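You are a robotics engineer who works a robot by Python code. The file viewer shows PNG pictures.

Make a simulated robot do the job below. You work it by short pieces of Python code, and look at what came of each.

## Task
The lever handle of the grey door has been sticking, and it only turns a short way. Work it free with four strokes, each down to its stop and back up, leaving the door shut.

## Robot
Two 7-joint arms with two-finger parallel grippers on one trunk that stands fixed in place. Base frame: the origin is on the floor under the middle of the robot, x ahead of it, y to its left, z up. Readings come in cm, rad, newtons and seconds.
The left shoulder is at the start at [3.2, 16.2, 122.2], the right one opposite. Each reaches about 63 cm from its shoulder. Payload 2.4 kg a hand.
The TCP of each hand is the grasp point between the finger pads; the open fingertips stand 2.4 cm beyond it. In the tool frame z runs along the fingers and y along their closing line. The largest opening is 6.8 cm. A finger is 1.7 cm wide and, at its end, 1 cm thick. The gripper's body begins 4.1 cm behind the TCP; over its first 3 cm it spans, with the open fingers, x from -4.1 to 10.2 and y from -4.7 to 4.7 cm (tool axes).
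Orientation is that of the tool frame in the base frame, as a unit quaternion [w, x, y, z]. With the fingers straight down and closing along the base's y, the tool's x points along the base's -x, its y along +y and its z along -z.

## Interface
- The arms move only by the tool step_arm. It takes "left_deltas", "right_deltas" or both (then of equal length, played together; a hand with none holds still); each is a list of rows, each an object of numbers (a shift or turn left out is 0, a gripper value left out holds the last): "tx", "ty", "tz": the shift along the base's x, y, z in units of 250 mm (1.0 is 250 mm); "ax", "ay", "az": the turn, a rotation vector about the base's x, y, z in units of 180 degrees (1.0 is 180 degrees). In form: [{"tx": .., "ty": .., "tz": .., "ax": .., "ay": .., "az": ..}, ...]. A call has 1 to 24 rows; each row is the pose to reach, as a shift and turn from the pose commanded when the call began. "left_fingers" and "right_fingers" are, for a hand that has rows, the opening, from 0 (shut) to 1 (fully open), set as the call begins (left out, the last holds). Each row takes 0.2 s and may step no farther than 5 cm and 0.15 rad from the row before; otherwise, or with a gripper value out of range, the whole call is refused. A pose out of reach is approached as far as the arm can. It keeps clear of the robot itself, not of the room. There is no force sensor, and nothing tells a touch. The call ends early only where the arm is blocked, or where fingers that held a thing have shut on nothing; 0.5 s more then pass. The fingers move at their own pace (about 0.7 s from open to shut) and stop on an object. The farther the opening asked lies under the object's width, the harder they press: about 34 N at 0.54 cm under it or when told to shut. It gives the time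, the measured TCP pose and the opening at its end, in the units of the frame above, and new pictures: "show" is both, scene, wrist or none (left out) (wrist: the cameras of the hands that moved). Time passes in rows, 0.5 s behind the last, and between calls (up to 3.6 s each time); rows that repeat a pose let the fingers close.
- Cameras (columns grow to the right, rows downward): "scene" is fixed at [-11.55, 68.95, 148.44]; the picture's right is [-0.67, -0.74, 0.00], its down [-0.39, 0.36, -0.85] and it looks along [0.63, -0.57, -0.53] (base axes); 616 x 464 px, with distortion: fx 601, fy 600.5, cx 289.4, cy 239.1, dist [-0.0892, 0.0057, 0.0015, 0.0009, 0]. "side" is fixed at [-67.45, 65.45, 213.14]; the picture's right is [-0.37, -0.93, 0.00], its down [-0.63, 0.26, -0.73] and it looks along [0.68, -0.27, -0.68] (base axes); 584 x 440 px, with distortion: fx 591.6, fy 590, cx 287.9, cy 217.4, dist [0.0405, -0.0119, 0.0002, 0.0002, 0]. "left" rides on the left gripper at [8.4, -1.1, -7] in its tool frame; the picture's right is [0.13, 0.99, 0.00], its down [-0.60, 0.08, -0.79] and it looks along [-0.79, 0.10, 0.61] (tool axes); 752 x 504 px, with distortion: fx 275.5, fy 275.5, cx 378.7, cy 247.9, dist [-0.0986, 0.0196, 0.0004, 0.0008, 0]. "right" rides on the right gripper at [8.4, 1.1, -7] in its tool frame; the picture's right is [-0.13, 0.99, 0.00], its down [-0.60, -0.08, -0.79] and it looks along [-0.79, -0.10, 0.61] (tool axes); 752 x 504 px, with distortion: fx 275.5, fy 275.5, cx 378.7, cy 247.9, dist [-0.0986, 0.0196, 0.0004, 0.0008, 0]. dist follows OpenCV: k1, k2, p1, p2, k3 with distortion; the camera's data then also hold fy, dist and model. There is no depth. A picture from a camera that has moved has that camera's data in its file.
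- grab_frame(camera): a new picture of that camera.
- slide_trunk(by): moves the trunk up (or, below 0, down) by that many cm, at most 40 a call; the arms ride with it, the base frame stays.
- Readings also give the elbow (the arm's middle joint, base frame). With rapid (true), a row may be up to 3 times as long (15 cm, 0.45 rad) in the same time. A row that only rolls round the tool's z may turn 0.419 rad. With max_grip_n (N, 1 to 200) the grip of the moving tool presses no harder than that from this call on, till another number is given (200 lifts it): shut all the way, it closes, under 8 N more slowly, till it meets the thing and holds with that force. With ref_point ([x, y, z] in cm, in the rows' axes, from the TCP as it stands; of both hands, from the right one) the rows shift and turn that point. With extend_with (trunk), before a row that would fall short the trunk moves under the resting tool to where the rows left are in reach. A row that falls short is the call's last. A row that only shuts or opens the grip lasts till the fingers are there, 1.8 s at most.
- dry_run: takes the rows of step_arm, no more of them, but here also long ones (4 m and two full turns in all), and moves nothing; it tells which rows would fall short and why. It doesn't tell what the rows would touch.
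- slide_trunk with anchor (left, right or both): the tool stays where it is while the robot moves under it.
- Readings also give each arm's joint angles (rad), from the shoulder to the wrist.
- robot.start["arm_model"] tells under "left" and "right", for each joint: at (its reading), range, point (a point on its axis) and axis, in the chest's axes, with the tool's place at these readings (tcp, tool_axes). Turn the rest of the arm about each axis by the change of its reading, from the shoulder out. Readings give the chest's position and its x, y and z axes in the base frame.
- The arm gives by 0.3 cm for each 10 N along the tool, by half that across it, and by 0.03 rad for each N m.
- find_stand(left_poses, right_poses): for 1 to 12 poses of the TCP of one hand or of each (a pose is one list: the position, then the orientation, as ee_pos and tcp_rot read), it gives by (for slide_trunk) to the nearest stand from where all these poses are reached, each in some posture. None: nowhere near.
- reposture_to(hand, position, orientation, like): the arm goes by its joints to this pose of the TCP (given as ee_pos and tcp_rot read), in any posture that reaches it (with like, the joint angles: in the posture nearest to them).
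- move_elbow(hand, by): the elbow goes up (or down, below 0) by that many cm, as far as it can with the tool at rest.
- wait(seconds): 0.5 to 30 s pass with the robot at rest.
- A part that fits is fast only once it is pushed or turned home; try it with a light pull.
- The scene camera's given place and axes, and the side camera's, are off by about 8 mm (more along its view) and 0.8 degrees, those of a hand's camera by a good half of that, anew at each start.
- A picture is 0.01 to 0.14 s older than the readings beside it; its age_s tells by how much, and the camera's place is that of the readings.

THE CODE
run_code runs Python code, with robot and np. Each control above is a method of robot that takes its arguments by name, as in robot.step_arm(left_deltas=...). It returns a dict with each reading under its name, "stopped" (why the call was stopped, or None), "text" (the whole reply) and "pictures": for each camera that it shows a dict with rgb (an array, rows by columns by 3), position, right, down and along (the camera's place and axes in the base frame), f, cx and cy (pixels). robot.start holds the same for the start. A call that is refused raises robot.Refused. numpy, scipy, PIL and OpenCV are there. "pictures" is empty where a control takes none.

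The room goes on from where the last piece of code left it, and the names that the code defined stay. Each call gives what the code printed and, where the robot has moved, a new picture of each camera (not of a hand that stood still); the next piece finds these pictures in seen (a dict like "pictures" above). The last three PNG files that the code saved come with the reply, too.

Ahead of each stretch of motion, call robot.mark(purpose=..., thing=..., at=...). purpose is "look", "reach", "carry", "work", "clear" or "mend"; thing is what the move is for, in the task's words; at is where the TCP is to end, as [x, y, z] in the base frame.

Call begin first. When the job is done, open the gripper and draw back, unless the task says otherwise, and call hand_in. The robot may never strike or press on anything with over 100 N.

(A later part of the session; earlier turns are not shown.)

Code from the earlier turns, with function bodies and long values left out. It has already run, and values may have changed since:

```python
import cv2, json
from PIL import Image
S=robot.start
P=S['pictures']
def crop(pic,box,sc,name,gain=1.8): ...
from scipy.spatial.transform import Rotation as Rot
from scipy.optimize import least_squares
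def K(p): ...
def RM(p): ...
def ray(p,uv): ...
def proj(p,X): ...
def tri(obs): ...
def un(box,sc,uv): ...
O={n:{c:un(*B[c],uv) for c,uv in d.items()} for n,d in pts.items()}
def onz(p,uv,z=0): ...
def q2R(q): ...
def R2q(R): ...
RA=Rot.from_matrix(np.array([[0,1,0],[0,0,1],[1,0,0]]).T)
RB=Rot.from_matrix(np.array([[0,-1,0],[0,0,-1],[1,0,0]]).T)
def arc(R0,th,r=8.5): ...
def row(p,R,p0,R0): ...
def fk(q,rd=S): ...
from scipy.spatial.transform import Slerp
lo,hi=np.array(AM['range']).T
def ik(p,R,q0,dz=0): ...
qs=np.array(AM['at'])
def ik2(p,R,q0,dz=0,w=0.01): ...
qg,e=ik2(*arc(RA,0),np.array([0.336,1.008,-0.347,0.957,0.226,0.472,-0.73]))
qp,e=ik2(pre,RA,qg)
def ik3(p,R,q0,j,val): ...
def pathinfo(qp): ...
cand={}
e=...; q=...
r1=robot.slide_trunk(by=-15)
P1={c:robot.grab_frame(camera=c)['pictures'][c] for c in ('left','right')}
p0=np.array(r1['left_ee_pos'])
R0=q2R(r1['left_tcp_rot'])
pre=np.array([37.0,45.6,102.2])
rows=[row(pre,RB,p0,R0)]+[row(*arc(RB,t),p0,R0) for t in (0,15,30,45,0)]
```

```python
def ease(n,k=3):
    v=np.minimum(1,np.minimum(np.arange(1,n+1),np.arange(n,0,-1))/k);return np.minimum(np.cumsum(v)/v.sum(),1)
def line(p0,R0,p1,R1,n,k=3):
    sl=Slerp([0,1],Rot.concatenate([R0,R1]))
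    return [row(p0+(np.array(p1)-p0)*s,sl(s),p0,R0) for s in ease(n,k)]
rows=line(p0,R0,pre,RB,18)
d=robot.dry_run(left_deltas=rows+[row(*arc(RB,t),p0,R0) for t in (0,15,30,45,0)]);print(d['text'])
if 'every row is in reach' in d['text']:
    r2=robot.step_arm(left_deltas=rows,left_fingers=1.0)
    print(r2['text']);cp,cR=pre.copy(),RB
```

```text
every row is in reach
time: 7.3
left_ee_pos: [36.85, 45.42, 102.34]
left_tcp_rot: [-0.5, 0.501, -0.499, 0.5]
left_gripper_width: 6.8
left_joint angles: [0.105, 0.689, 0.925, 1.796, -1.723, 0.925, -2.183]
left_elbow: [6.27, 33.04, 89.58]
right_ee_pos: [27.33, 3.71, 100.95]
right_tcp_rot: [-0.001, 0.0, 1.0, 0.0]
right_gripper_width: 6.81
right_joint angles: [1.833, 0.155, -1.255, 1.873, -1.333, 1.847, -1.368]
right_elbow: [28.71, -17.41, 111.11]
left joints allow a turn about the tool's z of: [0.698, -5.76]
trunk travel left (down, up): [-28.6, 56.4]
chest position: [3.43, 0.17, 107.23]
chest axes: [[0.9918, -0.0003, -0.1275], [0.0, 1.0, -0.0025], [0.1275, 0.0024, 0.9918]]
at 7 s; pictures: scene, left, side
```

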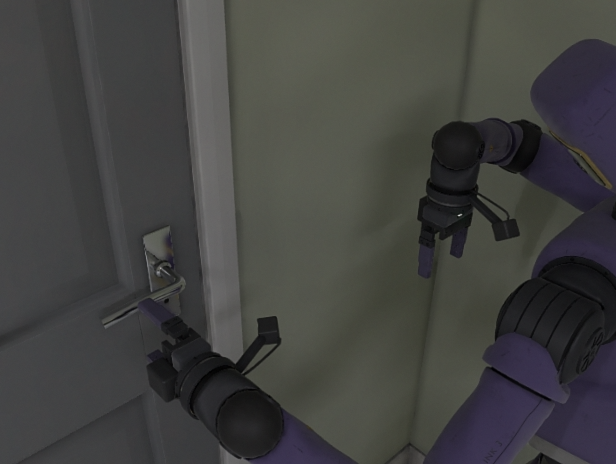

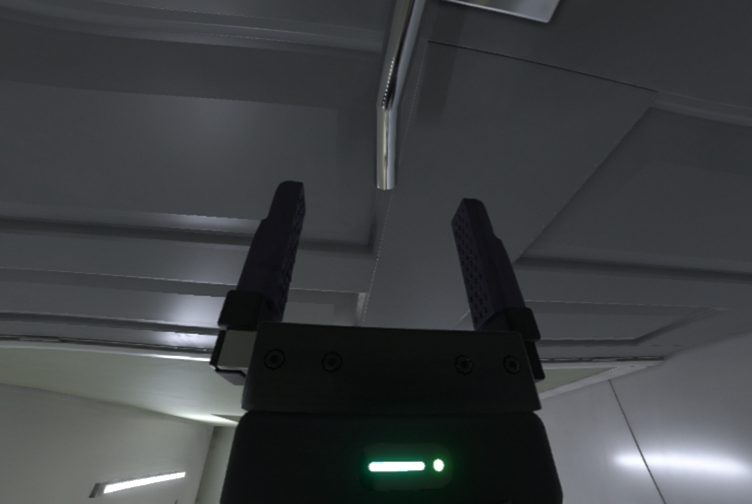

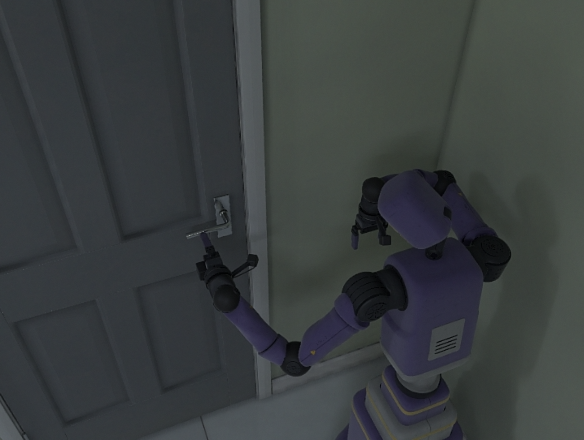

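```python
P2=dict(seen)
g=robot.grab_frame(camera='left');print(g['text']);P2['left']=g['pictures']['left']
print({a:b for a,b in P2['left'].items() if a!='rgb'})
crop(P2['left'],(340,0,580,210),5,'a.png')
crop(P2['scene'],(90,270,220,400),8,'b.png',2.2)
crop(P2['left'],(200,160,560,400),4,'c.png',3)
```

```text
taken
{'position': array([ 29.98,  37.02, 103.49]), 'right': array([-0.003, -0.13 , -0.992]), 'down': array([-0.794,  0.603, -0.077]), 'along': array([ 0.608,  0.787, -0.105]), 'f': 275.5, 'cx': 378.7, 'cy': 247.9, 'fy': 275.5, 'dist': array([-0.099,  0.02 ,  0.   ,  0.001,  0.   ]), 'model': 'radial', 'age_s': 0.039}
at 7 s; pictures: a.png, b.png, c.png
```

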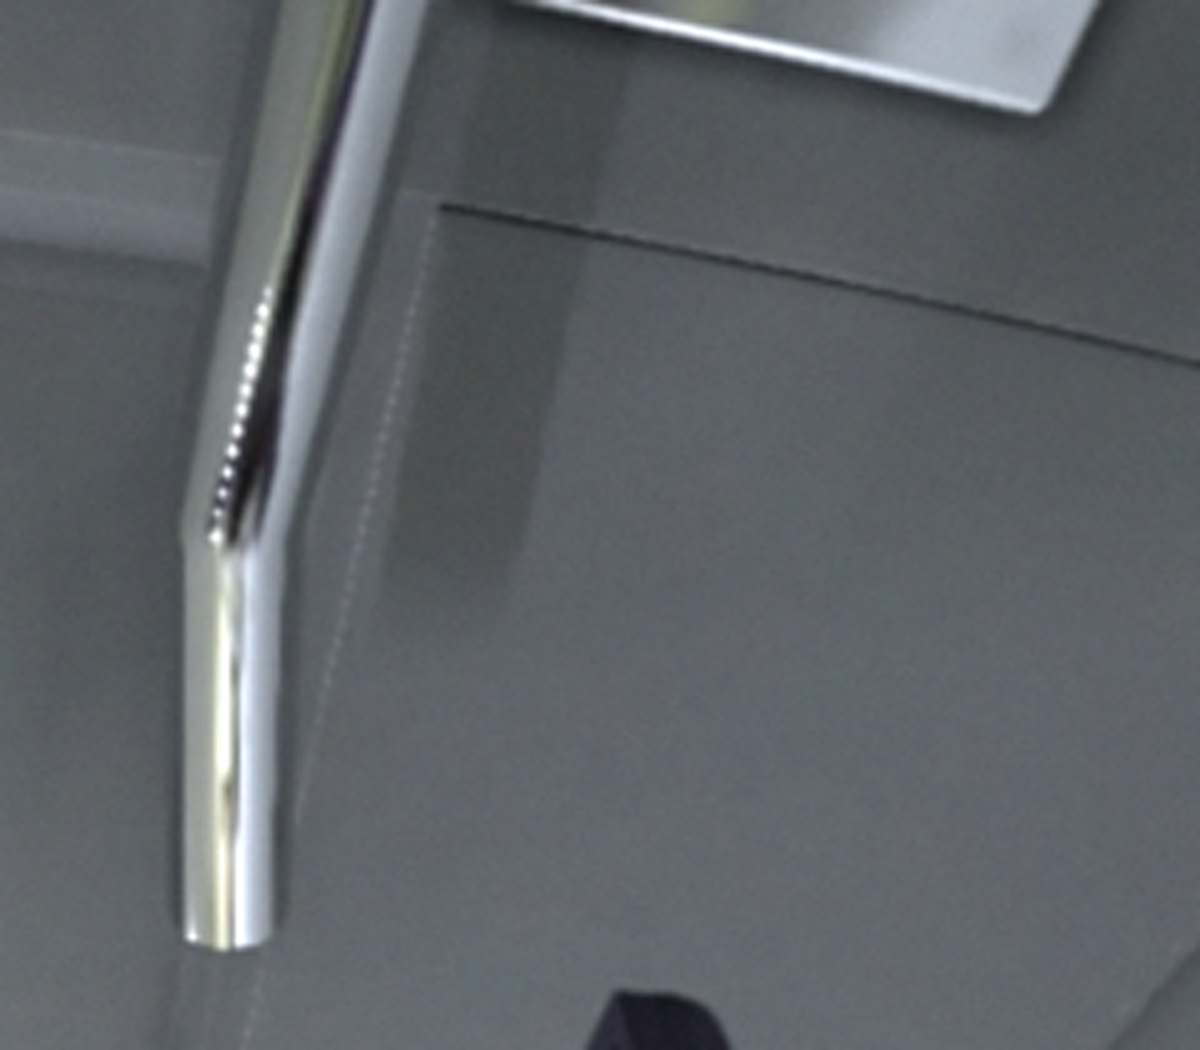

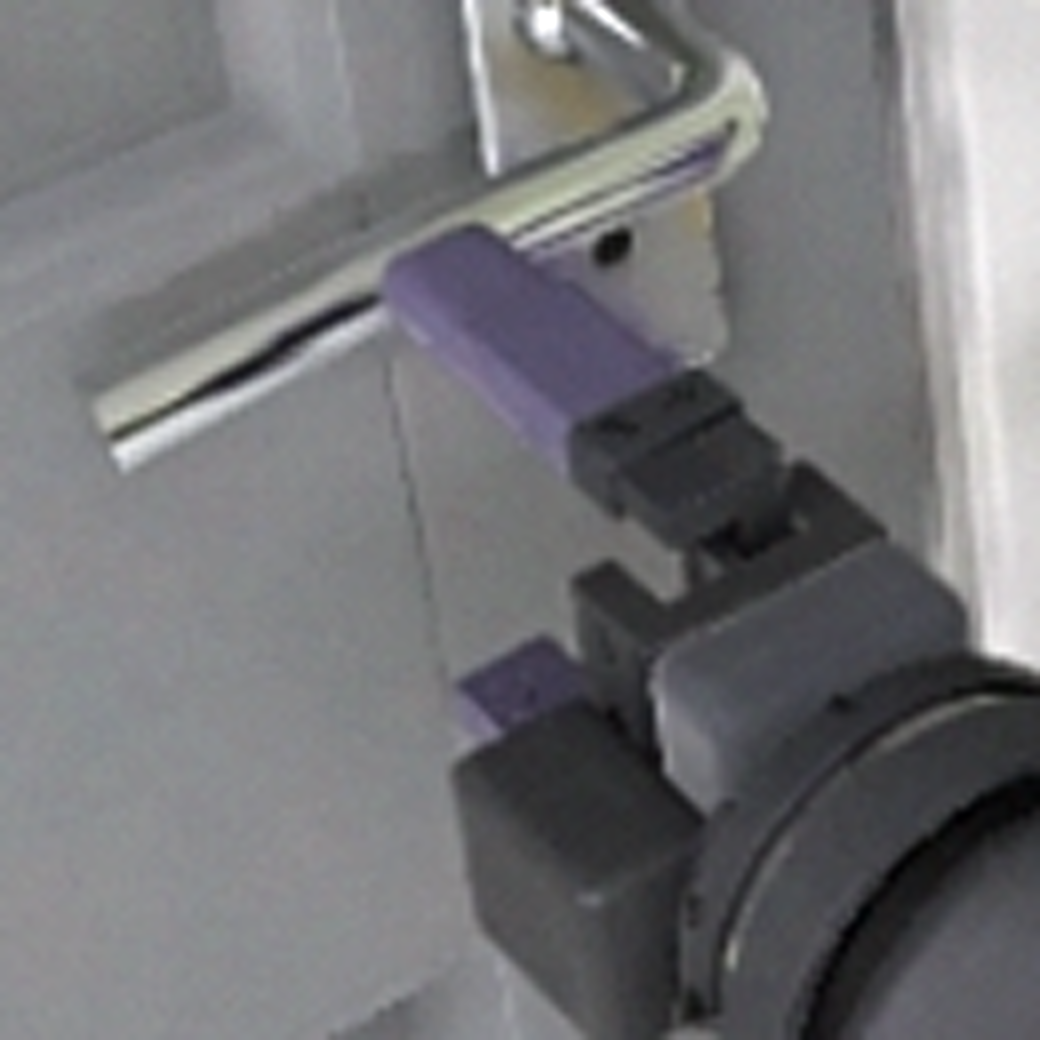

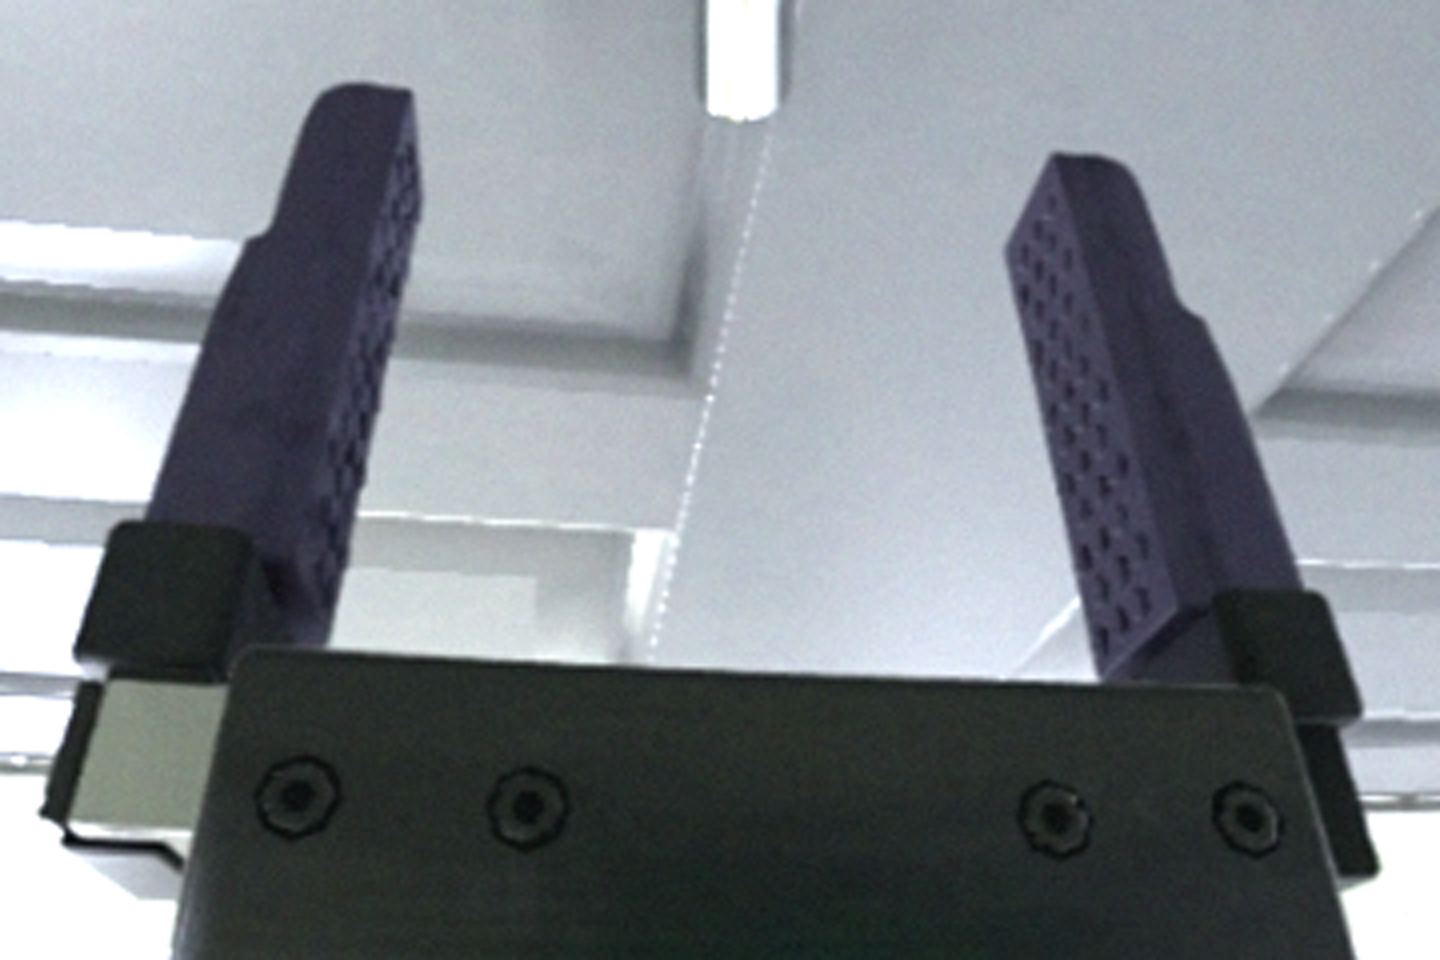

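```python
crop(P1['right'],(640,190,752,410),5,'a.png')
crop(P2['scene'],(400,210,490,290),10,'b.png',2.2)
crop(P2['side'],(175,215,275,295),10,'c.png',2.5)
```

```text
at 7 s; pictures: a.png, b.png, c.png
```

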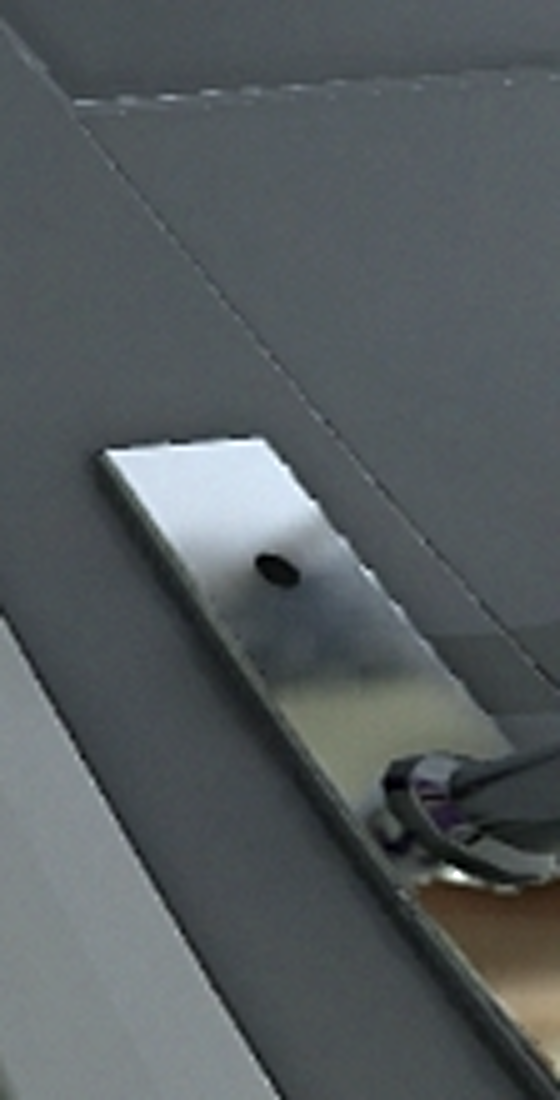

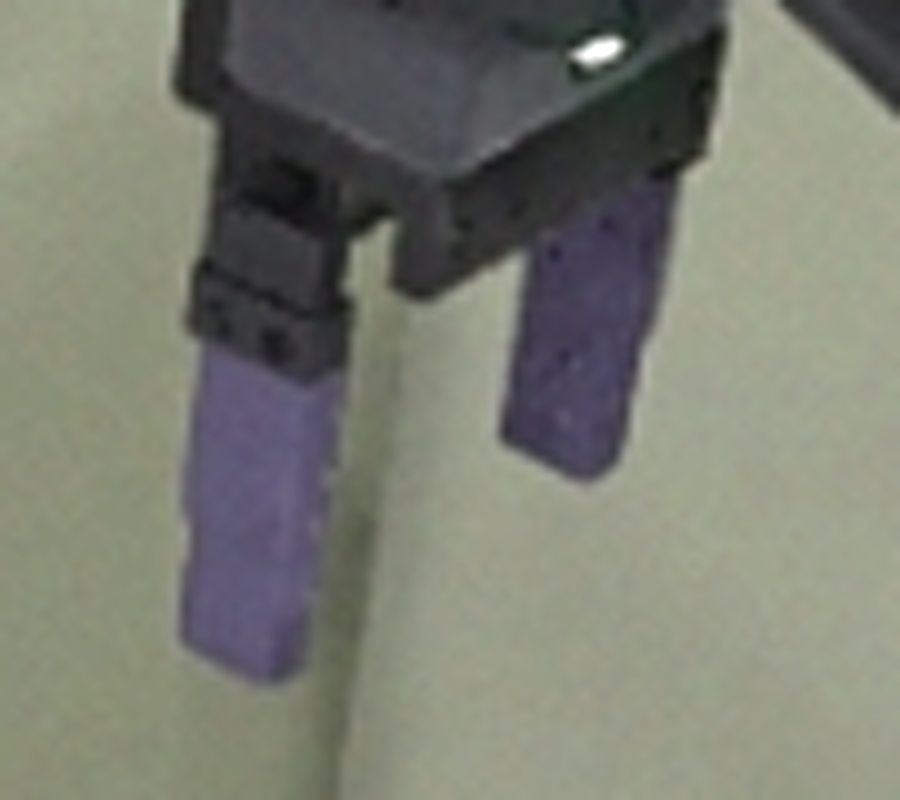

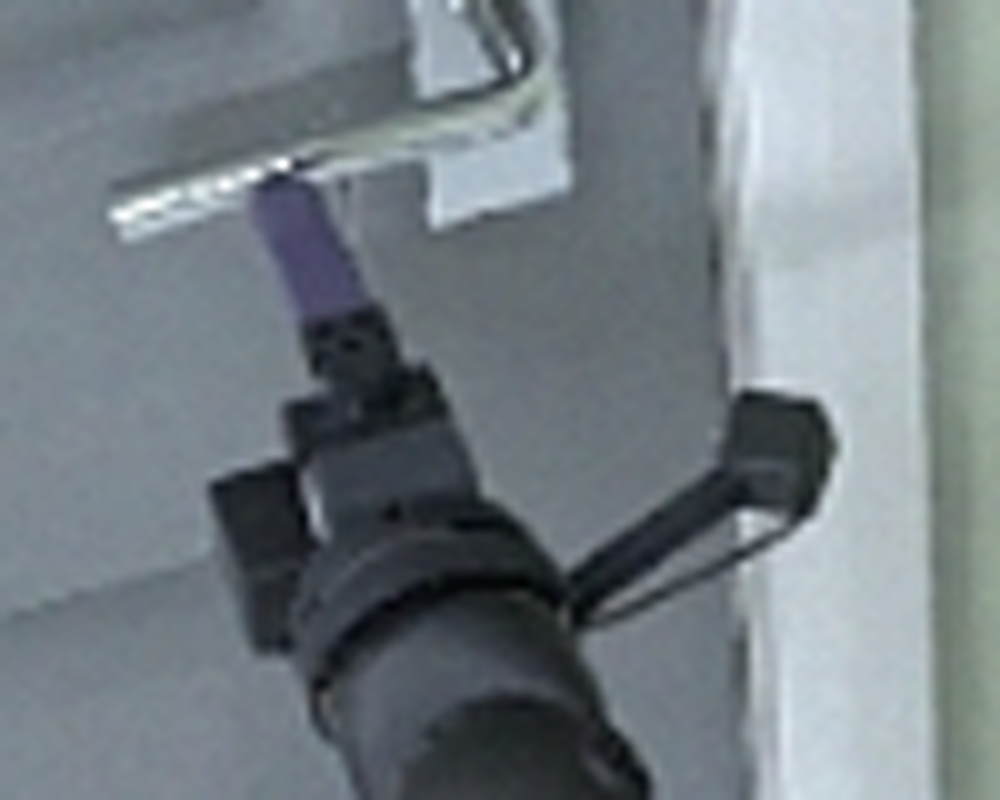

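```python
obs=[]  # (cam, pic, name or xyz, uv, sigma)
for n,d in O.items():
    for c,uv in d.items():
        sg=0.5 if n not in('tip','rose') else 1.0
        if n=='tip' and c=='left': sg=2
        obs.append((c,P[c],n,uv,sg))
for n,uv in {'BL':(265,436),'BR':(104,451),'key':(277,570)}.items(): obs.append(('right',P1['right'],n,un((640,190),5,uv),.6))
for n,uv,sg in [('BL',(1042,112),1),('tip',(228,930),1.2),('kink',(234,535),1.5)]: obs.append(('left',P2['left'],n,un((340,0),5,uv),sg))
obs.append(('scene',P['scene'],'kink',un((90,210),8,(420,735)),2.0))
obs.append(('left',P1['left'],'key',np.array([445,316.5]),1.0))
def tl(r,h,v): return np.array(r[h+'_ee_pos'])+q2R(r[h+'_tcp_rot']).apply(v)
for v,uv in [((.85,-3.4,2.4),(412,90)),((-.85,-3.4,2.4),(423,200)),((.85,3.4,2.4),(1055,153)),((-.85,3.4,2.4),(1004,250))]:
    obs.append(('left',P['left'],tl(S,'left',v),un((200,160),4,uv),2.0))
for v,uv in [((.85,-3.4,2.4),(303,188)),((-.85,-3.4,2.4),(314,209)),((.85,3.4,2.4),(459,171)),((-.85,3.4,2.4),(457,198))]:
    obs.append(('right',P['right'],tl(S,'right',v),np.array(uv),2.5))
for v,uv in [((-.85,3.4,2.4),(455,686)),((.85,3.4,2.4),(545,635))]:
    obs.append(('scene',P['scene'],tl(r2,'left',v),un((90,270),8,uv),1.0))
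for v,uv in [((-.85,-3.4,2.4),(500,437)),((.85,-3.4,2.4),(582,483))]:
    obs.append(('scene',P['scene'],tl(r2,'right',v),un((400,210),10,uv),1.2))
obs.append(('side',P['side'],tl(r2,'left',(0,-4.1,2.3)),un((175,215),10,(278,178)),1.0))
cams=['scene','side','left','right']
def adj(p,e):
    M=RM(p);q=dict(p);q['position']=np.array(p['position'])+M.T@e[:3]
    M2=Rot.from_rotvec(e[3:]).as_matrix()@M;q['right'],q['down'],q['along']=M2;return q
def model(x):
    px,py,zt,zb,w,yaw,zk,zr,dr=x[:9]
    u=np.array([-np.sin(yaw),np.cos(yaw),0]);nn=np.array([np.cos(yaw),np.sin(yaw),0]);c=lambda z:np.array([px,py,z])
    return dict(TL=c(zt)+u*w,TR=c(zt)-u*w,BL=c(zb)+u*w,BR=c(zb)-u*w,key=c(zk),rose=c(zr)-nn*dr,tip=x[9:12],kink=x[12:15])
def res(x,verbose=False):
    m=model(x);E={c:x[15+6*i:21+6*i] for i,c in enumerate(cams)};out=[]
    for c,p,n,uv,sg in obs:
        X=m[n] if isinstance(n,str) else n
        e=proj(adj(p,E[c]),X)[0]-uv;out+=list(e/sg)
        if verbose:print(c,n,e)
    for c in cams:
        k=1 if c in('scene','side') else .55
        out+=list(E[c][:3]/(k*np.array([.5,.5,.8])))+list(E[c][3:]/(k*np.radians(.55)))
    # door's foot line gives its yaw
    a=onz(adj(P['left'],E['left']),un((0,0),2,(780,138)));b=onz(adj(P['left'],E['left']),un((0,0),2,(1108,193)))
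    out.append((np.arctan2(a[0]-b[0],b[1]-a[1])-x[5])/.01)
    a=onz(adj(P['side'],E['side']),un((0,0),2,(512,795)));b=onz(adj(P['side'],E['side']),un((0,0),2,(270,875)))
    out.append((np.arctan2(a[0]-b[0],b[1]-a[1])-x[5])/.02)
    return np.array(out)
x0=np.r_[49.9,37.2,108,93.2,2.05,0,96.6,102.1,.6,44.5,48.8,102.3,44.5,43.5,102.8,np.zeros(24)]
s=least_squares(res,x0,x_scale='jac');res(s.x,True)
sd=np.sqrt(np.diag(np.linalg.inv(s.jac.T@s.jac)))
print(s.x[:15],sd[:15]);M=model(s.x);print(M)
E={c:s.x[15+6*i:21+6*i] for i,c in enumerate(cams)};print(E)
print(tl(S,'left',[8.4,-1.1,-7]),P['left']['position'],tl(r2,'left',[8.4,-1.1,-7]),P2['left']['position'])
```

```text
scene TL [ 0.249 -0.033]
side TL [0.528 0.432]
right TL [ 1.345 -0.559]
left TL [-0.284 -0.242]
scene TR [0.188 0.509]
side TR [-0.252  0.054]
right TR [0.625 0.199]
left TR [ 0.195 -0.315]
scene BL [0.389 0.256]
side BL [ 0.049 -0.648]
right BL [0.216 0.112]
left BL [0.113 0.347]
scene BR [-0.297 -0.655]
side BR [-0.203 -0.071]
right BR [-0.244  0.031]
left BR [0.117 0.18 ]
scene key [-0.174 -0.276]
right key [-0.17   0.199]
left key [0.073 0.036]
scene tip [-0.192  0.322]
side tip [ 0.209 -0.164]
left tip [-3.096 -0.417]
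scene rose [-0.445  0.239]
side rose [-0.288 -0.445]
right rose [ 0.211 -0.204]
left rose [ 0.201 -0.009]
right BL [-0.737  0.364]
right BR [-0.83   0.096]
right key [-1.067  0.029]
left BL [0.751 0.367]
left tip [-0.321  0.223]
left kink [-0.112 -0.117]
scene kink [-0.149  0.712]
left key [1.213 1.205]
left [ 16.297  18.444 120.537] [ 0.053 -1.492]
left [ 17.997  18.447 120.537] [0.315 0.156]
left [ 16.283  25.243 120.523] [-2.131 -1.996]
left [ 17.983  25.247 120.523] [-1.914 -0.176]
right [ 26.565   0.68  113.542] [ 0.167 -2.116]
right [ 28.265   0.68  113.538] [0.956 3.433]
right [ 26.565   7.48  113.542] [ 0.016 -2.507]
right [ 28.265   7.48  113.538] [-1.165  0.209]
scene [39.248 46.268 98.938] [-1.04  0.18]
scene [39.252 44.568 98.942] [-0.143  0.057]
scene [28.175  0.31  98.548] [-0.316 -0.173]
scene [26.475  0.31  98.552] [ 0.921 -0.233]
side [ 39.15   45.433 106.44 ] [-0.344  1.603]
[ 49.595  37.075 107.937  93.268   2.012  -0.006  96.587 102.074   0.381
  44.691  48.524 101.642  44.41   43.139 102.369] [0.122 0.057 0.085 0.098 0.02  0.008 0.098 0.135 0.123 0.134 0.103 0.085
 0.29  0.143 0.092]
{'TL': array([ 49.608,  39.087, 107.937]), 'TR': array([ 49.582,  35.062, 107.937]), 'BL': array([49.608, 39.087, 93.268]), 'BR': array([49.582, 35.062, 93.268]), 'key': array([49.595, 37.075, 96.587]), 'rose': array([ 49.214,  37.077, 102.074]), 'tip': array([ 44.691,  48.524, 101.642]), 'kink': array([ 44.41 ,  43.139, 102.369])}
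{'scene': array([-0.255,  0.393, -0.05 , -0.003, -0.002, -0.003]), 'side': array([ 0.102,  0.31 ,  0.411,  0.003, -0.003,  0.006]), 'left': array([-0.23 , -0.595,  0.114,  0.005, -0.004, -0.008]), 'right': array([-0.074,  0.153, -0.035,  0.005, -0.001, -0.006])}
[  8.742  20.747 129.932] [  8.96  20.81 130.06] [ 29.867  37.008 103.457] [ 29.98  37.02 103.49]
at 7 s; pictures: none, as the robot has not moved
```

```python
AX=np.array([44.6,37.08,102.05])
gp=np.array([44.65,46.1,101.95]);gR=Rot.from_rotvec([-np.radians(7.7),0,0])*RB
robot.mark(purpose="reach",thing="lever handle of the grey door",at=[float(v) for v in gp])
r3=robot.step_arm(left_deltas=line(cp,cR,gp,gR,6,2),left_fingers=0.55,show='both')
cp,cR=gp.copy(),gR
print(r3['text']);P3=r3['pictures']
print('err',np.array(r3['left_ee_pos'])-cp,np.degrees((q2R(r3['left_tcp_rot'])*cR.inv()).as_rotvec()))
pl=adj(P3['left'],E['left'])
print(P3['left']['position'],tl(r3,'left',[8.4,-1.1,-7]))
print(proj(pl,M['tip']),proj(pl,M['kink']),proj(pl,r3['left_ee_pos']))
crop(P3['left'],(240,60,540,360),4,'a.png',2)
```

```text
time: 9.0
left_ee_pos: [44.66, 45.92, 102.06]
left_tcp_rot: [-0.466, 0.534, -0.467, 0.529]
left_gripper_width: 3.7
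left_joint angles: [0.407, 0.782, 0.581, 1.494, -1.782, 0.784, -2.115]
left_elbow: [11.63, 34.06, 92.19]
right_ee_pos: [27.33, 3.71, 100.95]
right_tcp_rot: [-0.001, 0.0, 1.0, 0.0]
right_gripper_width: 6.81
right_joint angles: [1.834, 0.155, -1.255, 1.874, -1.333, 1.847, -1.367]
right_elbow: [28.71, -17.41, 111.11]
left joints allow a turn about the tool's z of: [0.873, -5.934]
trunk travel left (down, up): [-28.6, 56.4]
chest position: [3.55, 0.31, 107.16]
chest axes: [[0.9918, -0.0003, -0.128], [0.0, 1.0, -0.0026], [0.128, 0.0026, 0.9918]]
err [ 0.01 -0.18  0.11] [0.247 0.358 0.206]
[ 37.81  37.86 104.47] [ 37.703  37.709 104.284]
[[381.822 284.72 ]] [[405.734 205.182]] [[389.176 252.124]]
at 9 s; pictures: scene, left, side, a.png
```

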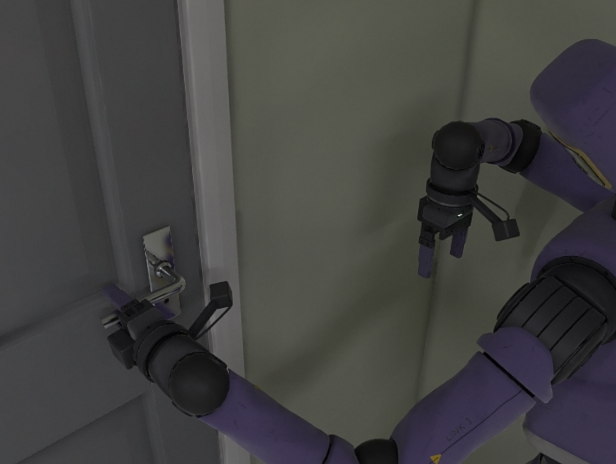

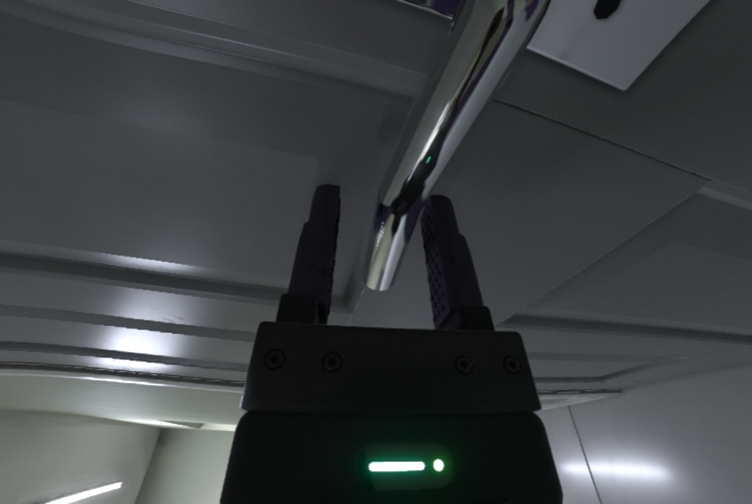

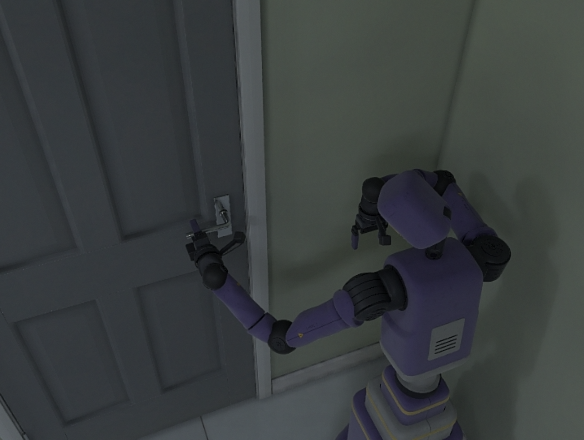

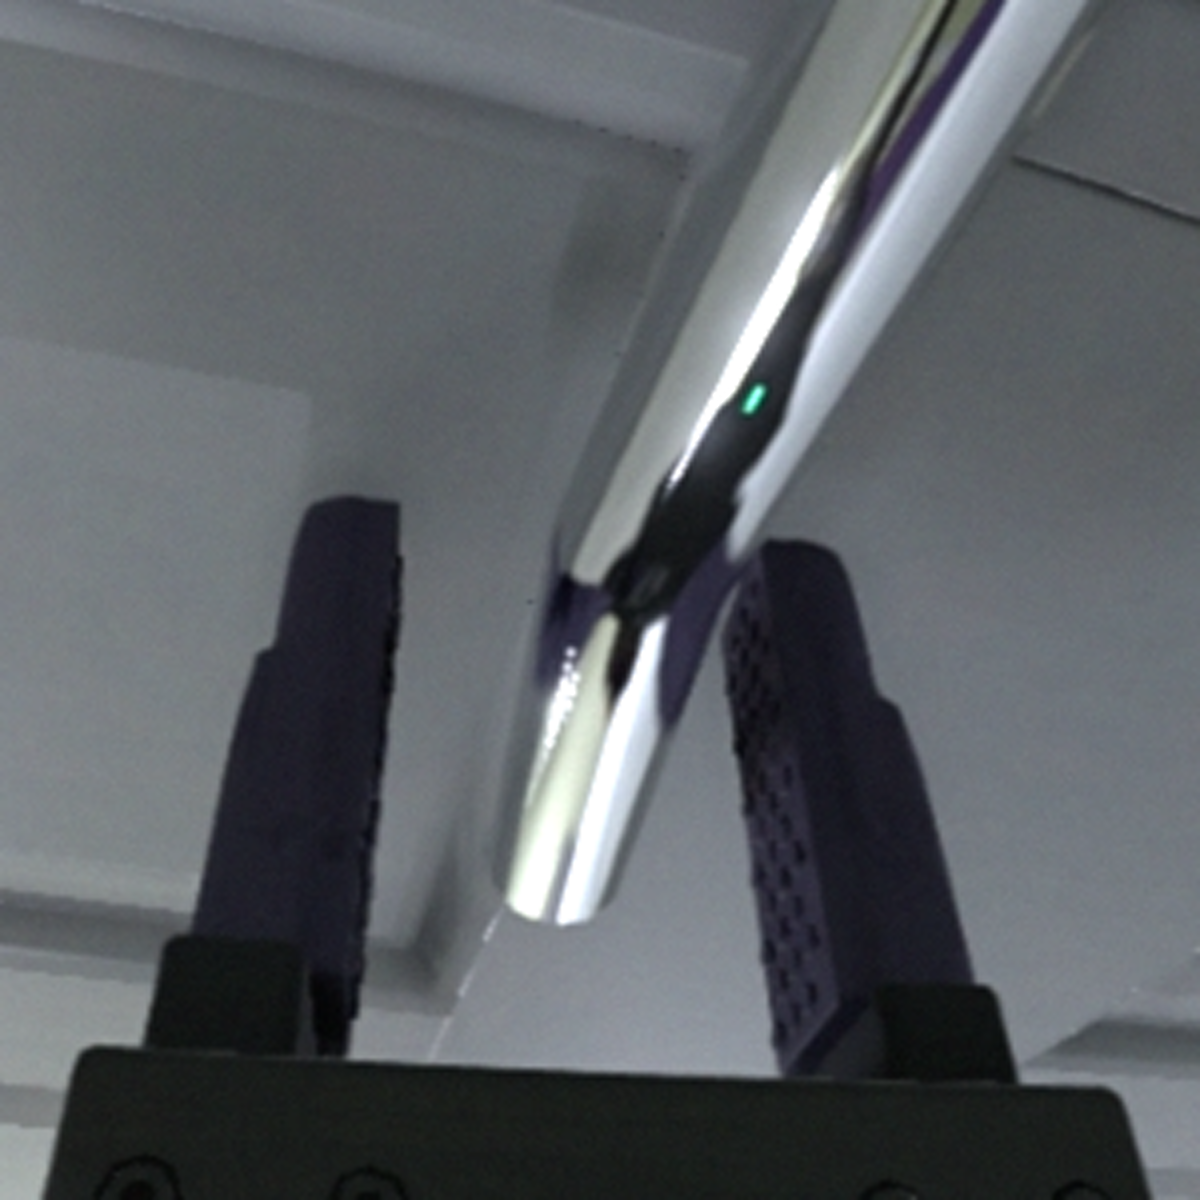

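```python
def pose(th):
    T=Rot.from_rotvec([-np.radians(th),0,0]);return AX+T.apply(gp-AX),T*gR
CH={'chest position':np.mean([r['chest position'] for r in (r1,r2,r3)],0),'chest axes':r3['chest axes']}
f0=fk(r3['left_joint angles'],CH)
log=[]
def report(r,th):
    p,R=pose(th);T=Rot.from_rotvec([np.radians(th),0,0])
    f=fk(r['left_joint angles'],CH);pf=gp+f[0]-f0[0]
    a=lambda q:np.degrees(np.arctan2(AX[2]-q[2],q[1]-AX[1]))
    print('cmd',th,'stopped',r['stopped'],'t',r['time'],'width',r['left_gripper_width'],'chest',r['chest position'],r['chest axes'][2])
    print('  angle by joints %.2f, by reading %.2f'%(a(pf)-a(gp),a(r['left_ee_pos'])-a(gp)),'roll',np.degrees((f[1]*f0[1].inv()).as_rotvec()),np.degrees((q2R(r['left_tcp_rot'])*gR.inv()).as_rotvec()))
    print('  lag (x,radial,up) joints',T.apply(pf-p),'reading',T.apply(r['left_ee_pos']-p))
    log.append((th,r))
th=0
def turn(ths,show='both'):
    global th
    p0,R0=pose(th)
    r=robot.step_arm(left_deltas=[row(*pose(t),p0,R0) for t in ths],show=show)
    th=ths[-1];report(r,th);return r
r4=robot.step_arm(left_deltas=[{'tx':0}],left_fingers=0.0,show='both');report(r4,0)
if 1.0<r4['left_gripper_width']<2.2:
    robot.mark(purpose="work",thing="lever handle of the grey door",at=[float(v) for v in pose(20)[0]])
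    r=turn([3,6,8])
```

```text
cmd 0 stopped None t 9.7 width 1.56 chest [3.59, 0.32, 107.15] [0.1284, 0.0027, 0.9917]
  angle by joints 1.11, by reading -0.38 roll [-0.122  0.211 -0.016] [0.072 0.542 0.366]
  lag (x,radial,up) joints [-0.005 -0.053 -0.173] reading [ 0.13 -0.13  0.06]
cmd 8 stopped None t 10.7 width 1.56 chest [3.42, 0.21, 107.13] [0.1278, 0.0019, 0.9918]
  angle by joints 8.35, by reading 6.03 roll [-8.297 -0.195 -0.136] [-7.993  0.29   0.038]
  lag (x,radial,up) joints [-0.04   0.098 -0.057] reading [-0.06  -0.062  0.309]
at 11 s; pictures: scene, left, side
```

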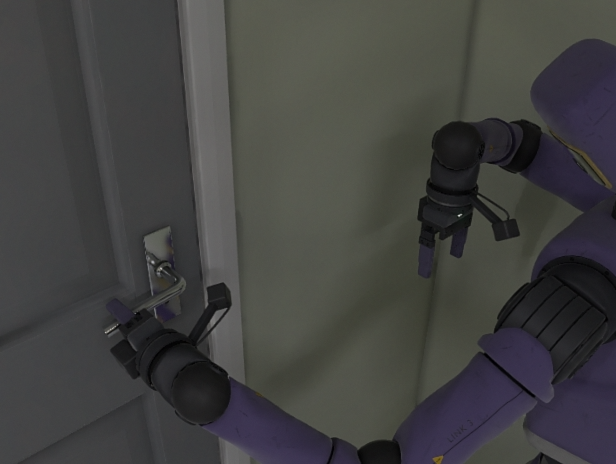

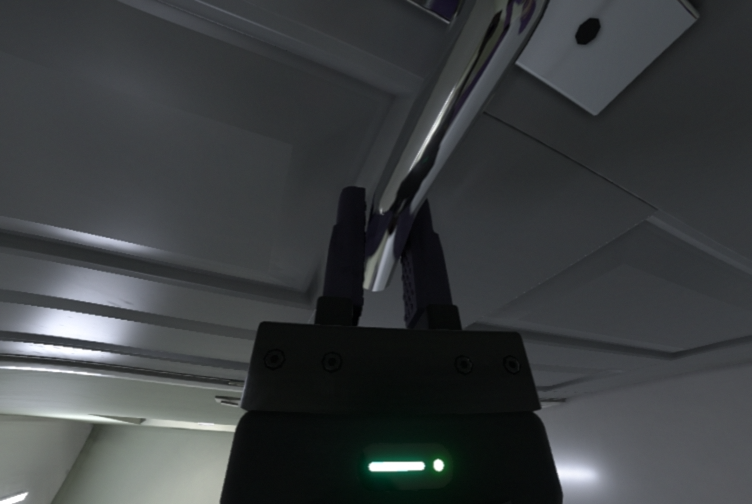

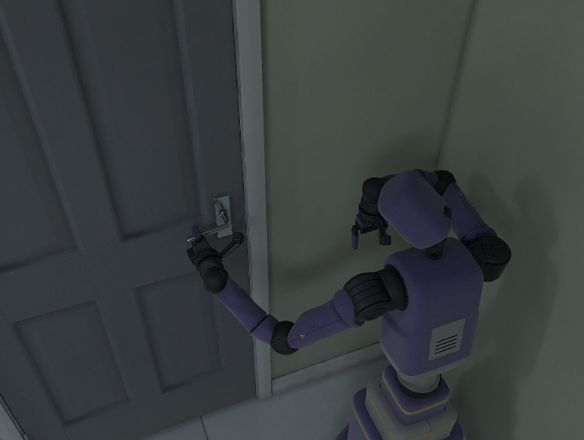

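```python
def gray(p): return cv2.GaussianBlur(cv2.cvtColor(p['rgb'],cv2.COLOR_RGB2GRAY).astype(np.float32),(0,0),0.7)
from scipy.ndimage import map_coordinates
ps=adj(P['scene'],E['scene'])
ref=r4['pictures']['scene']
# pixels of the upper finger and its base in the scene picture, put on the finger's top plane
def fingerpts():
    xs,zs=np.meshgrid(np.linspace(-1.0,1.0,17),np.linspace(-5.0,2.6,60))
    return gp+gR.apply(np.c_[xs.ravel(),np.full(xs.size,-2.0),zs.ravel()])
FP=fingerpts()
def samp(im,uv): return np.concatenate([map_coordinates(im[:,:,c],[uv[:,1],uv[:,0]],order=1) for c in range(3)])
def blur(p): return cv2.GaussianBlur(p['rgb'].astype(np.float32),(0,0),0.7)
T0=samp(blur(ref),proj(ps,FP))
def scene_angle(pic,t):
    im=blur(pic);T=Rot.from_rotvec([-np.radians(t),0,0])
    def f(x):
        v=samp(im,proj(ps,AX+T.apply(FP-AX+[0,x[0],x[1]])));return v/v.mean()-T0/T0.mean()
    b=min((least_squares(f,[0,z],diff_step=None) for z in (0,.3,.6)),key=lambda s:s.cost)
    return 'scene: radial %.3f lag %.3f cm -> angle %.2f (cost %.1f)'%(b.x[0],b.x[1],t-np.degrees(b.x[1]/9.0),b.cost)
def keyhole(pic):
    g=gray(pic);m=(g<22).astype(np.uint8);n,l,st,c=cv2.connectedComponentsWithStats(m)
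    return [(np.round(c[i],1),st[i,4]) for i in range(1,n) if 100<st[i,4]<900 and c[i][0]>440 and c[i][1]<200 and st[i,4]>.55*st[i,2]*st[i,3]]
for t,r in log: print(t,scene_angle(r['pictures']['scene'],t),keyhole(r['pictures']['left']))
print(scene_angle(seen['scene'],8),keyhole(seen['left']),keyhole(P3['left']))
def strip(pics,name,box=(85,245,205,385),sc=4):
    Image.fromarray(np.hstack([cv2.resize(np.clip(p['rgb'][box[1]:box[3],box[0]:box[2]]*2.0,0,255).astype(np.uint8),None,fx=sc,fy=sc,interpolation=cv2.INTER_CUBIC) for p in pics])).save(name)
strip([P3['scene'],ref,seen['scene']],'a.png')
strip([P3['left'],r4['pictures']['left'],seen['left']],'b.png',(330,0,752,310),1.3)
```

```text
0 scene: radial 0.000 lag 0.000 cm -> angle 0.00 (cost 0.0) [(array([600.9,   8.2]), np.int32(361))]
8 scene: radial -0.072 lag -0.016 cm -> angle 8.10 (cost 10.0) [(array([445.6,   7. ]), np.int32(347)), (array([587.4,  30.9]), np.int32(408))]
scene: radial -0.077 lag -0.013 cm -> angle 8.08 (cost 10.0) [(array([450. ,   5.2]), np.int32(176)), (array([587.5,  30.9]), np.int32(402))] [(array([605.6,   7.6]), np.int32(335))]
at 11 s; pictures: a.png, b.png
```

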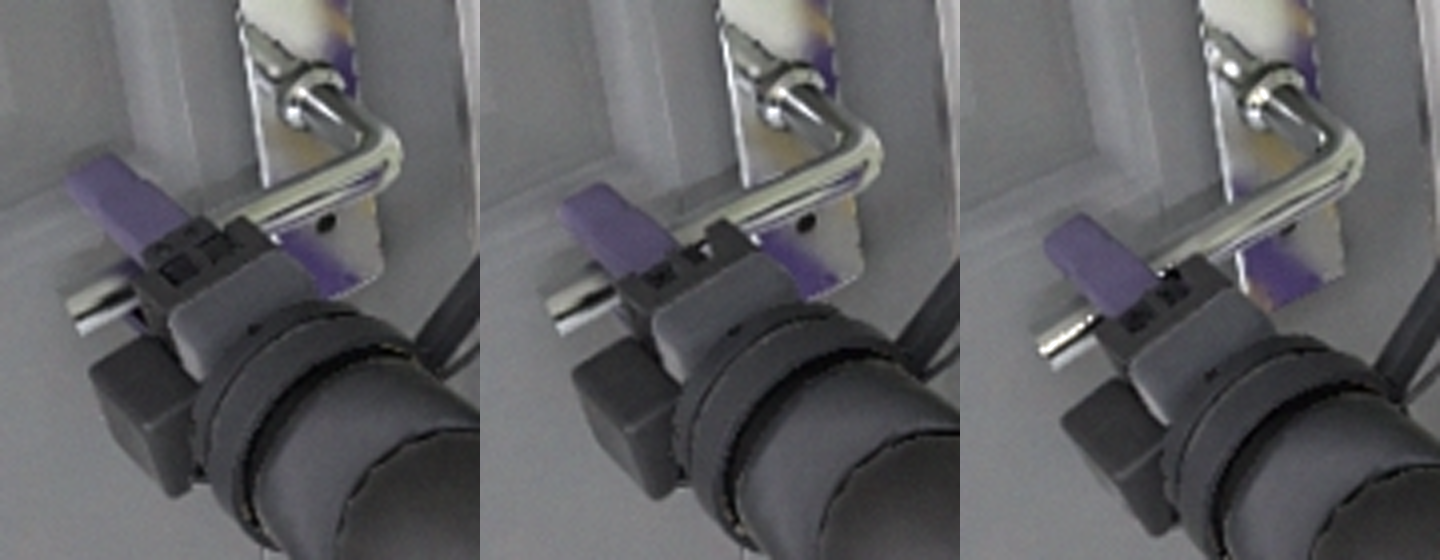

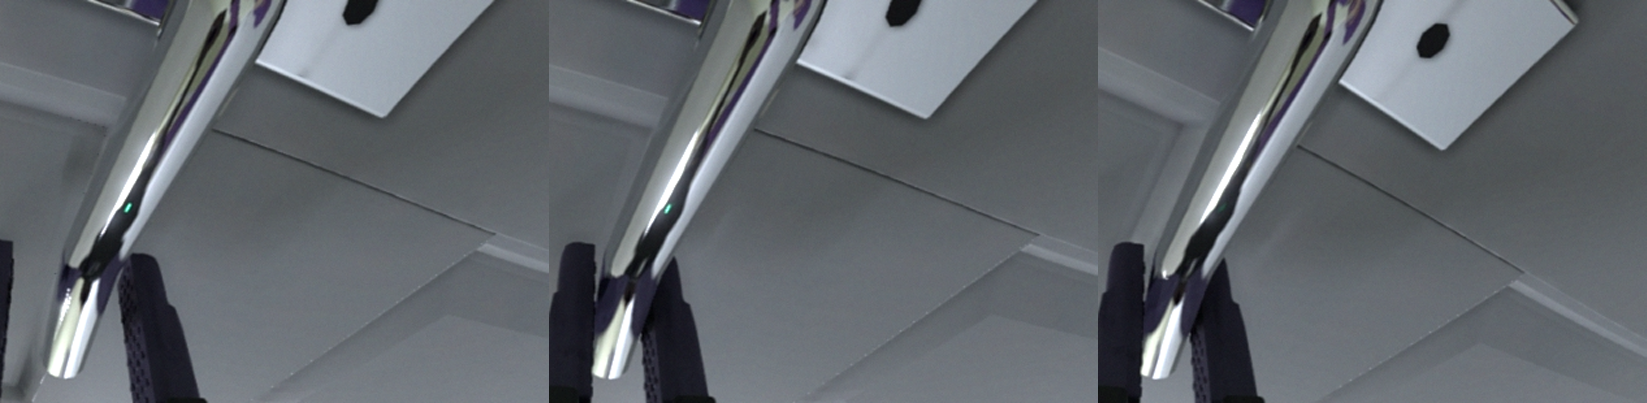

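```python
def scene_lag(pic,t):
    im=blur(pic);T=Rot.from_rotvec([-np.radians(t),0,0])
    def f(x):
        v=samp(im,proj(ps,AX+T.apply(FP-AX+[0,x[0],x[1]])));return v/v.mean()-T0/T0.mean()
    return min((least_squares(f,[0,z]) for z in (0,.3,.6)),key=lambda s:s.cost).x[1]
def joint_lag(r,t):
    f=fk(r['left_joint angles'],CH);return Rot.from_rotvec([np.radians(t),0,0]).apply(gp+f[0]-f0[0]-pose(t)[0])[2]
while th<24:
    r=turn([th+2,th+4]);sl=scene_lag(r['pictures']['scene'],th);jl=joint_lag(r,th)
    print('  ',scene_angle(r['pictures']['scene'],th),keyhole(r['pictures']['left']))
    if r['stopped'] or sl>0.12 or jl>0.1 or r['left_gripper_width']>1.62: break
```

```text
cmd 12 stopped None t 11.5 width 1.56 chest [3.39, 0.25, 107.12] [0.1276, 0.0022, 0.9918]
  angle by joints 11.92, by reading 9.92 roll [-12.219  -0.25   -0.132] [-11.884   0.237   0.099]
  lag (x,radial,up) joints [0.089 0.039 0.012] reading [ 0.03  -0.122  0.325]
   scene: radial -0.168 lag 0.055 cm -> angle 11.65 (cost 18.4) [(array([445. ,   7.5]), np.int32(362)), (array([578.5,  41.3]), np.int32(380))]
cmd 16 stopped None t 12.4 width 1.56 chest [3.37, 0.31, 107.22] [0.127, 0.0021, 0.9919]
  angle by joints 16.92, by reading 15.35 roll [-16.322  -0.15   -0.172] [-16.021   0.176   0.046]
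  lag (x,radial,up) joints [ 0.055  0.111 -0.148] reading [-0.02  -0.085  0.103]
   scene: radial -0.429 lag -0.097 cm -> angle 16.62 (cost 24.8) [(array([568.7,  51. ]), np.int32(325))]
cmd 20 stopped None t 13.3 width 1.56 chest [3.37, 0.28, 107.23] [0.1269, 0.0019, 0.9919]
  angle by joints 21.33, by reading 19.26 roll [-20.768  -0.249  -0.135] [-20.428   0.115  -0.008]
  lag (x,radial,up) joints [ 0.048  0.219 -0.217] reading [ 0.04  -0.055  0.117]
   scene: radial -0.399 lag -0.158 cm -> angle 21.01 (cost 23.7) [(array([558.6,  60.3]), np.int32(315))]
cmd 24 stopped None t 14.0 width 1.56 chest [3.35, 0.31, 107.22] [0.1268, 0.0021, 0.9919]
  angle by joints 24.54, by reading 22.81 roll [-24.405  -0.206  -0.089] [-24.238   0.23   -0.016]
  lag (x,radial,up) joints [ 0.113  0.17  -0.088] reading [-0.04  -0.072  0.187]
   scene: radial -0.342 lag -0.086 cm -> angle 24.55 (cost 21.8) [(array([549.7,  67.7]), np.int32(302))]
at 14 s; pictures: scene, left, side
```

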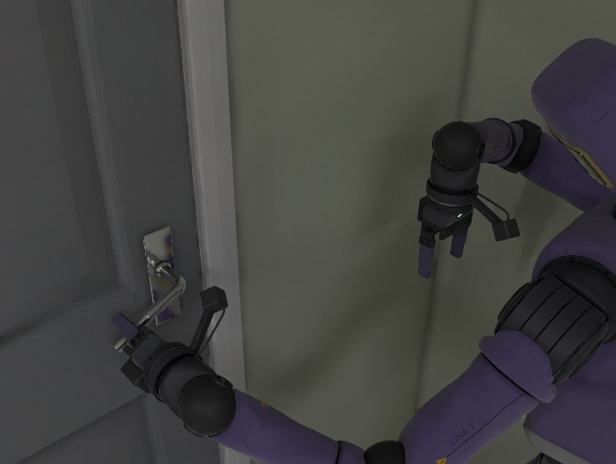

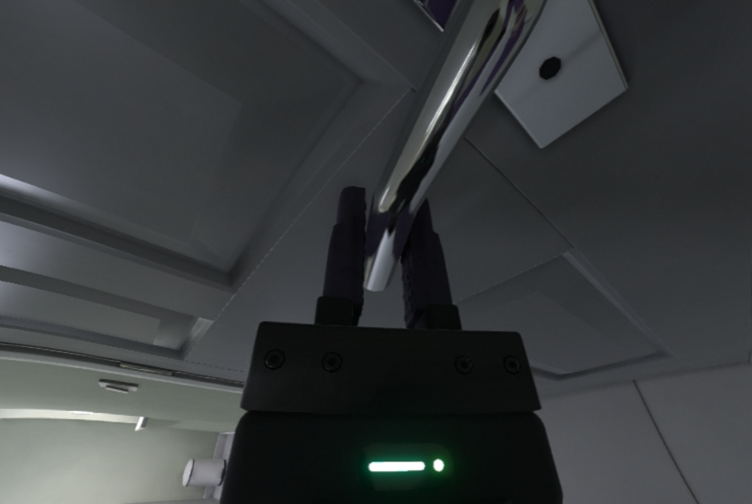

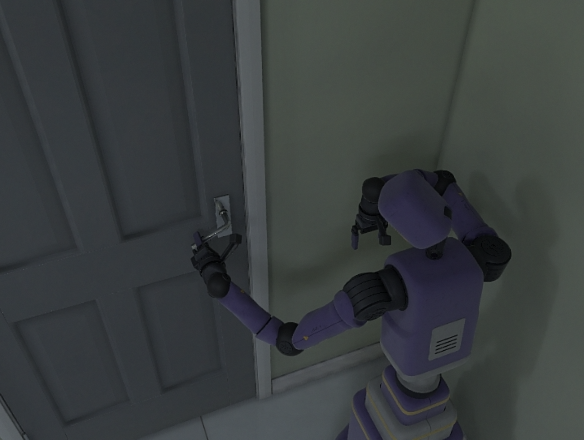

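```python
while th<40:
    r=turn([th+2,th+4]);sl=scene_lag(r['pictures']['scene'],th);jl=joint_lag(r,th)
    print('  ',scene_angle(r['pictures']['scene'],th),keyhole(r['pictures']['left']))
    if r['stopped'] or sl>0.1 or jl>0.08 or r['left_gripper_width']>1.62: break
strip([r['pictures']['scene'] for t,r in log[-4:]],'a.png',sc=3.3)
strip([r['pictures']['left'] for t,r in log[-4:]],'b.png',(330,0,690,310),1.2)
```

```text
cmd 28 stopped None t 14.9 width 1.56 chest [3.46, 0.19, 107.35] [0.1266, 0.0015, 0.992]
  angle by joints 28.56, by reading 26.95 roll [-28.53   -0.174  -0.113] [-28.191   0.239   0.1  ]
  lag (x,radial,up) joints [ 0.037  0.304 -0.095] reading [-0.08  -0.231  0.164]
   scene: radial -0.304 lag -0.179 cm -> angle 29.14 (cost 25.2) [(array([540.8,  74.8]), np.int32(288))]
cmd 32 stopped None t 15.6 width 1.56 chest [3.47, 0.24, 107.34] [0.1267, 0.0019, 0.9919]
  angle by joints 33.12, by reading 31.57 roll [-33.081  -0.242  -0.095] [-32.721   0.178   0.046]
  lag (x,radial,up) joints [ 0.071  0.241 -0.183] reading [ 0.    -0.145  0.068]
   scene: radial -0.438 lag -0.268 cm -> angle 33.70 (cost 34.6) [(array([529.9,  81.8]), np.int32(276))]
cmd 36 stopped None t 16.3 width 1.56 chest [3.44, 0.26, 107.22] [0.1269, 0.0026, 0.9919]
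  angle by joints 36.69, by reading 35.53 roll [-36.734  -0.291   0.024] [-36.711   0.016   0.233]
  lag (x,radial,up) joints [ 0.033  0.184 -0.113] reading [ 0.04  -0.139  0.075]
   scene: radial -0.406 lag -0.303 cm -> angle 37.93 (cost 30.2) [(array([521.2,  87.3]), np.int32(265))]
cmd 40 stopped None t 17.0 width 1.56 chest [3.55, 0.26, 107.28] [0.1266, 0.0031, 0.992]
  angle by joints 40.65, by reading 39.22 roll [-40.425  -0.235   0.094] [-40.202   0.14    0.342]
  lag (x,radial,up) joints [ 0.069  0.169 -0.106] reading [ 0.1   -0.188  0.122]
   scene: radial -0.253 lag -0.213 cm -> angle 41.36 (cost 36.1) [(array([513.8,  92. ]), np.int32(253))]
at 17 s; pictures: scene, left, side, a.png, b.png
```

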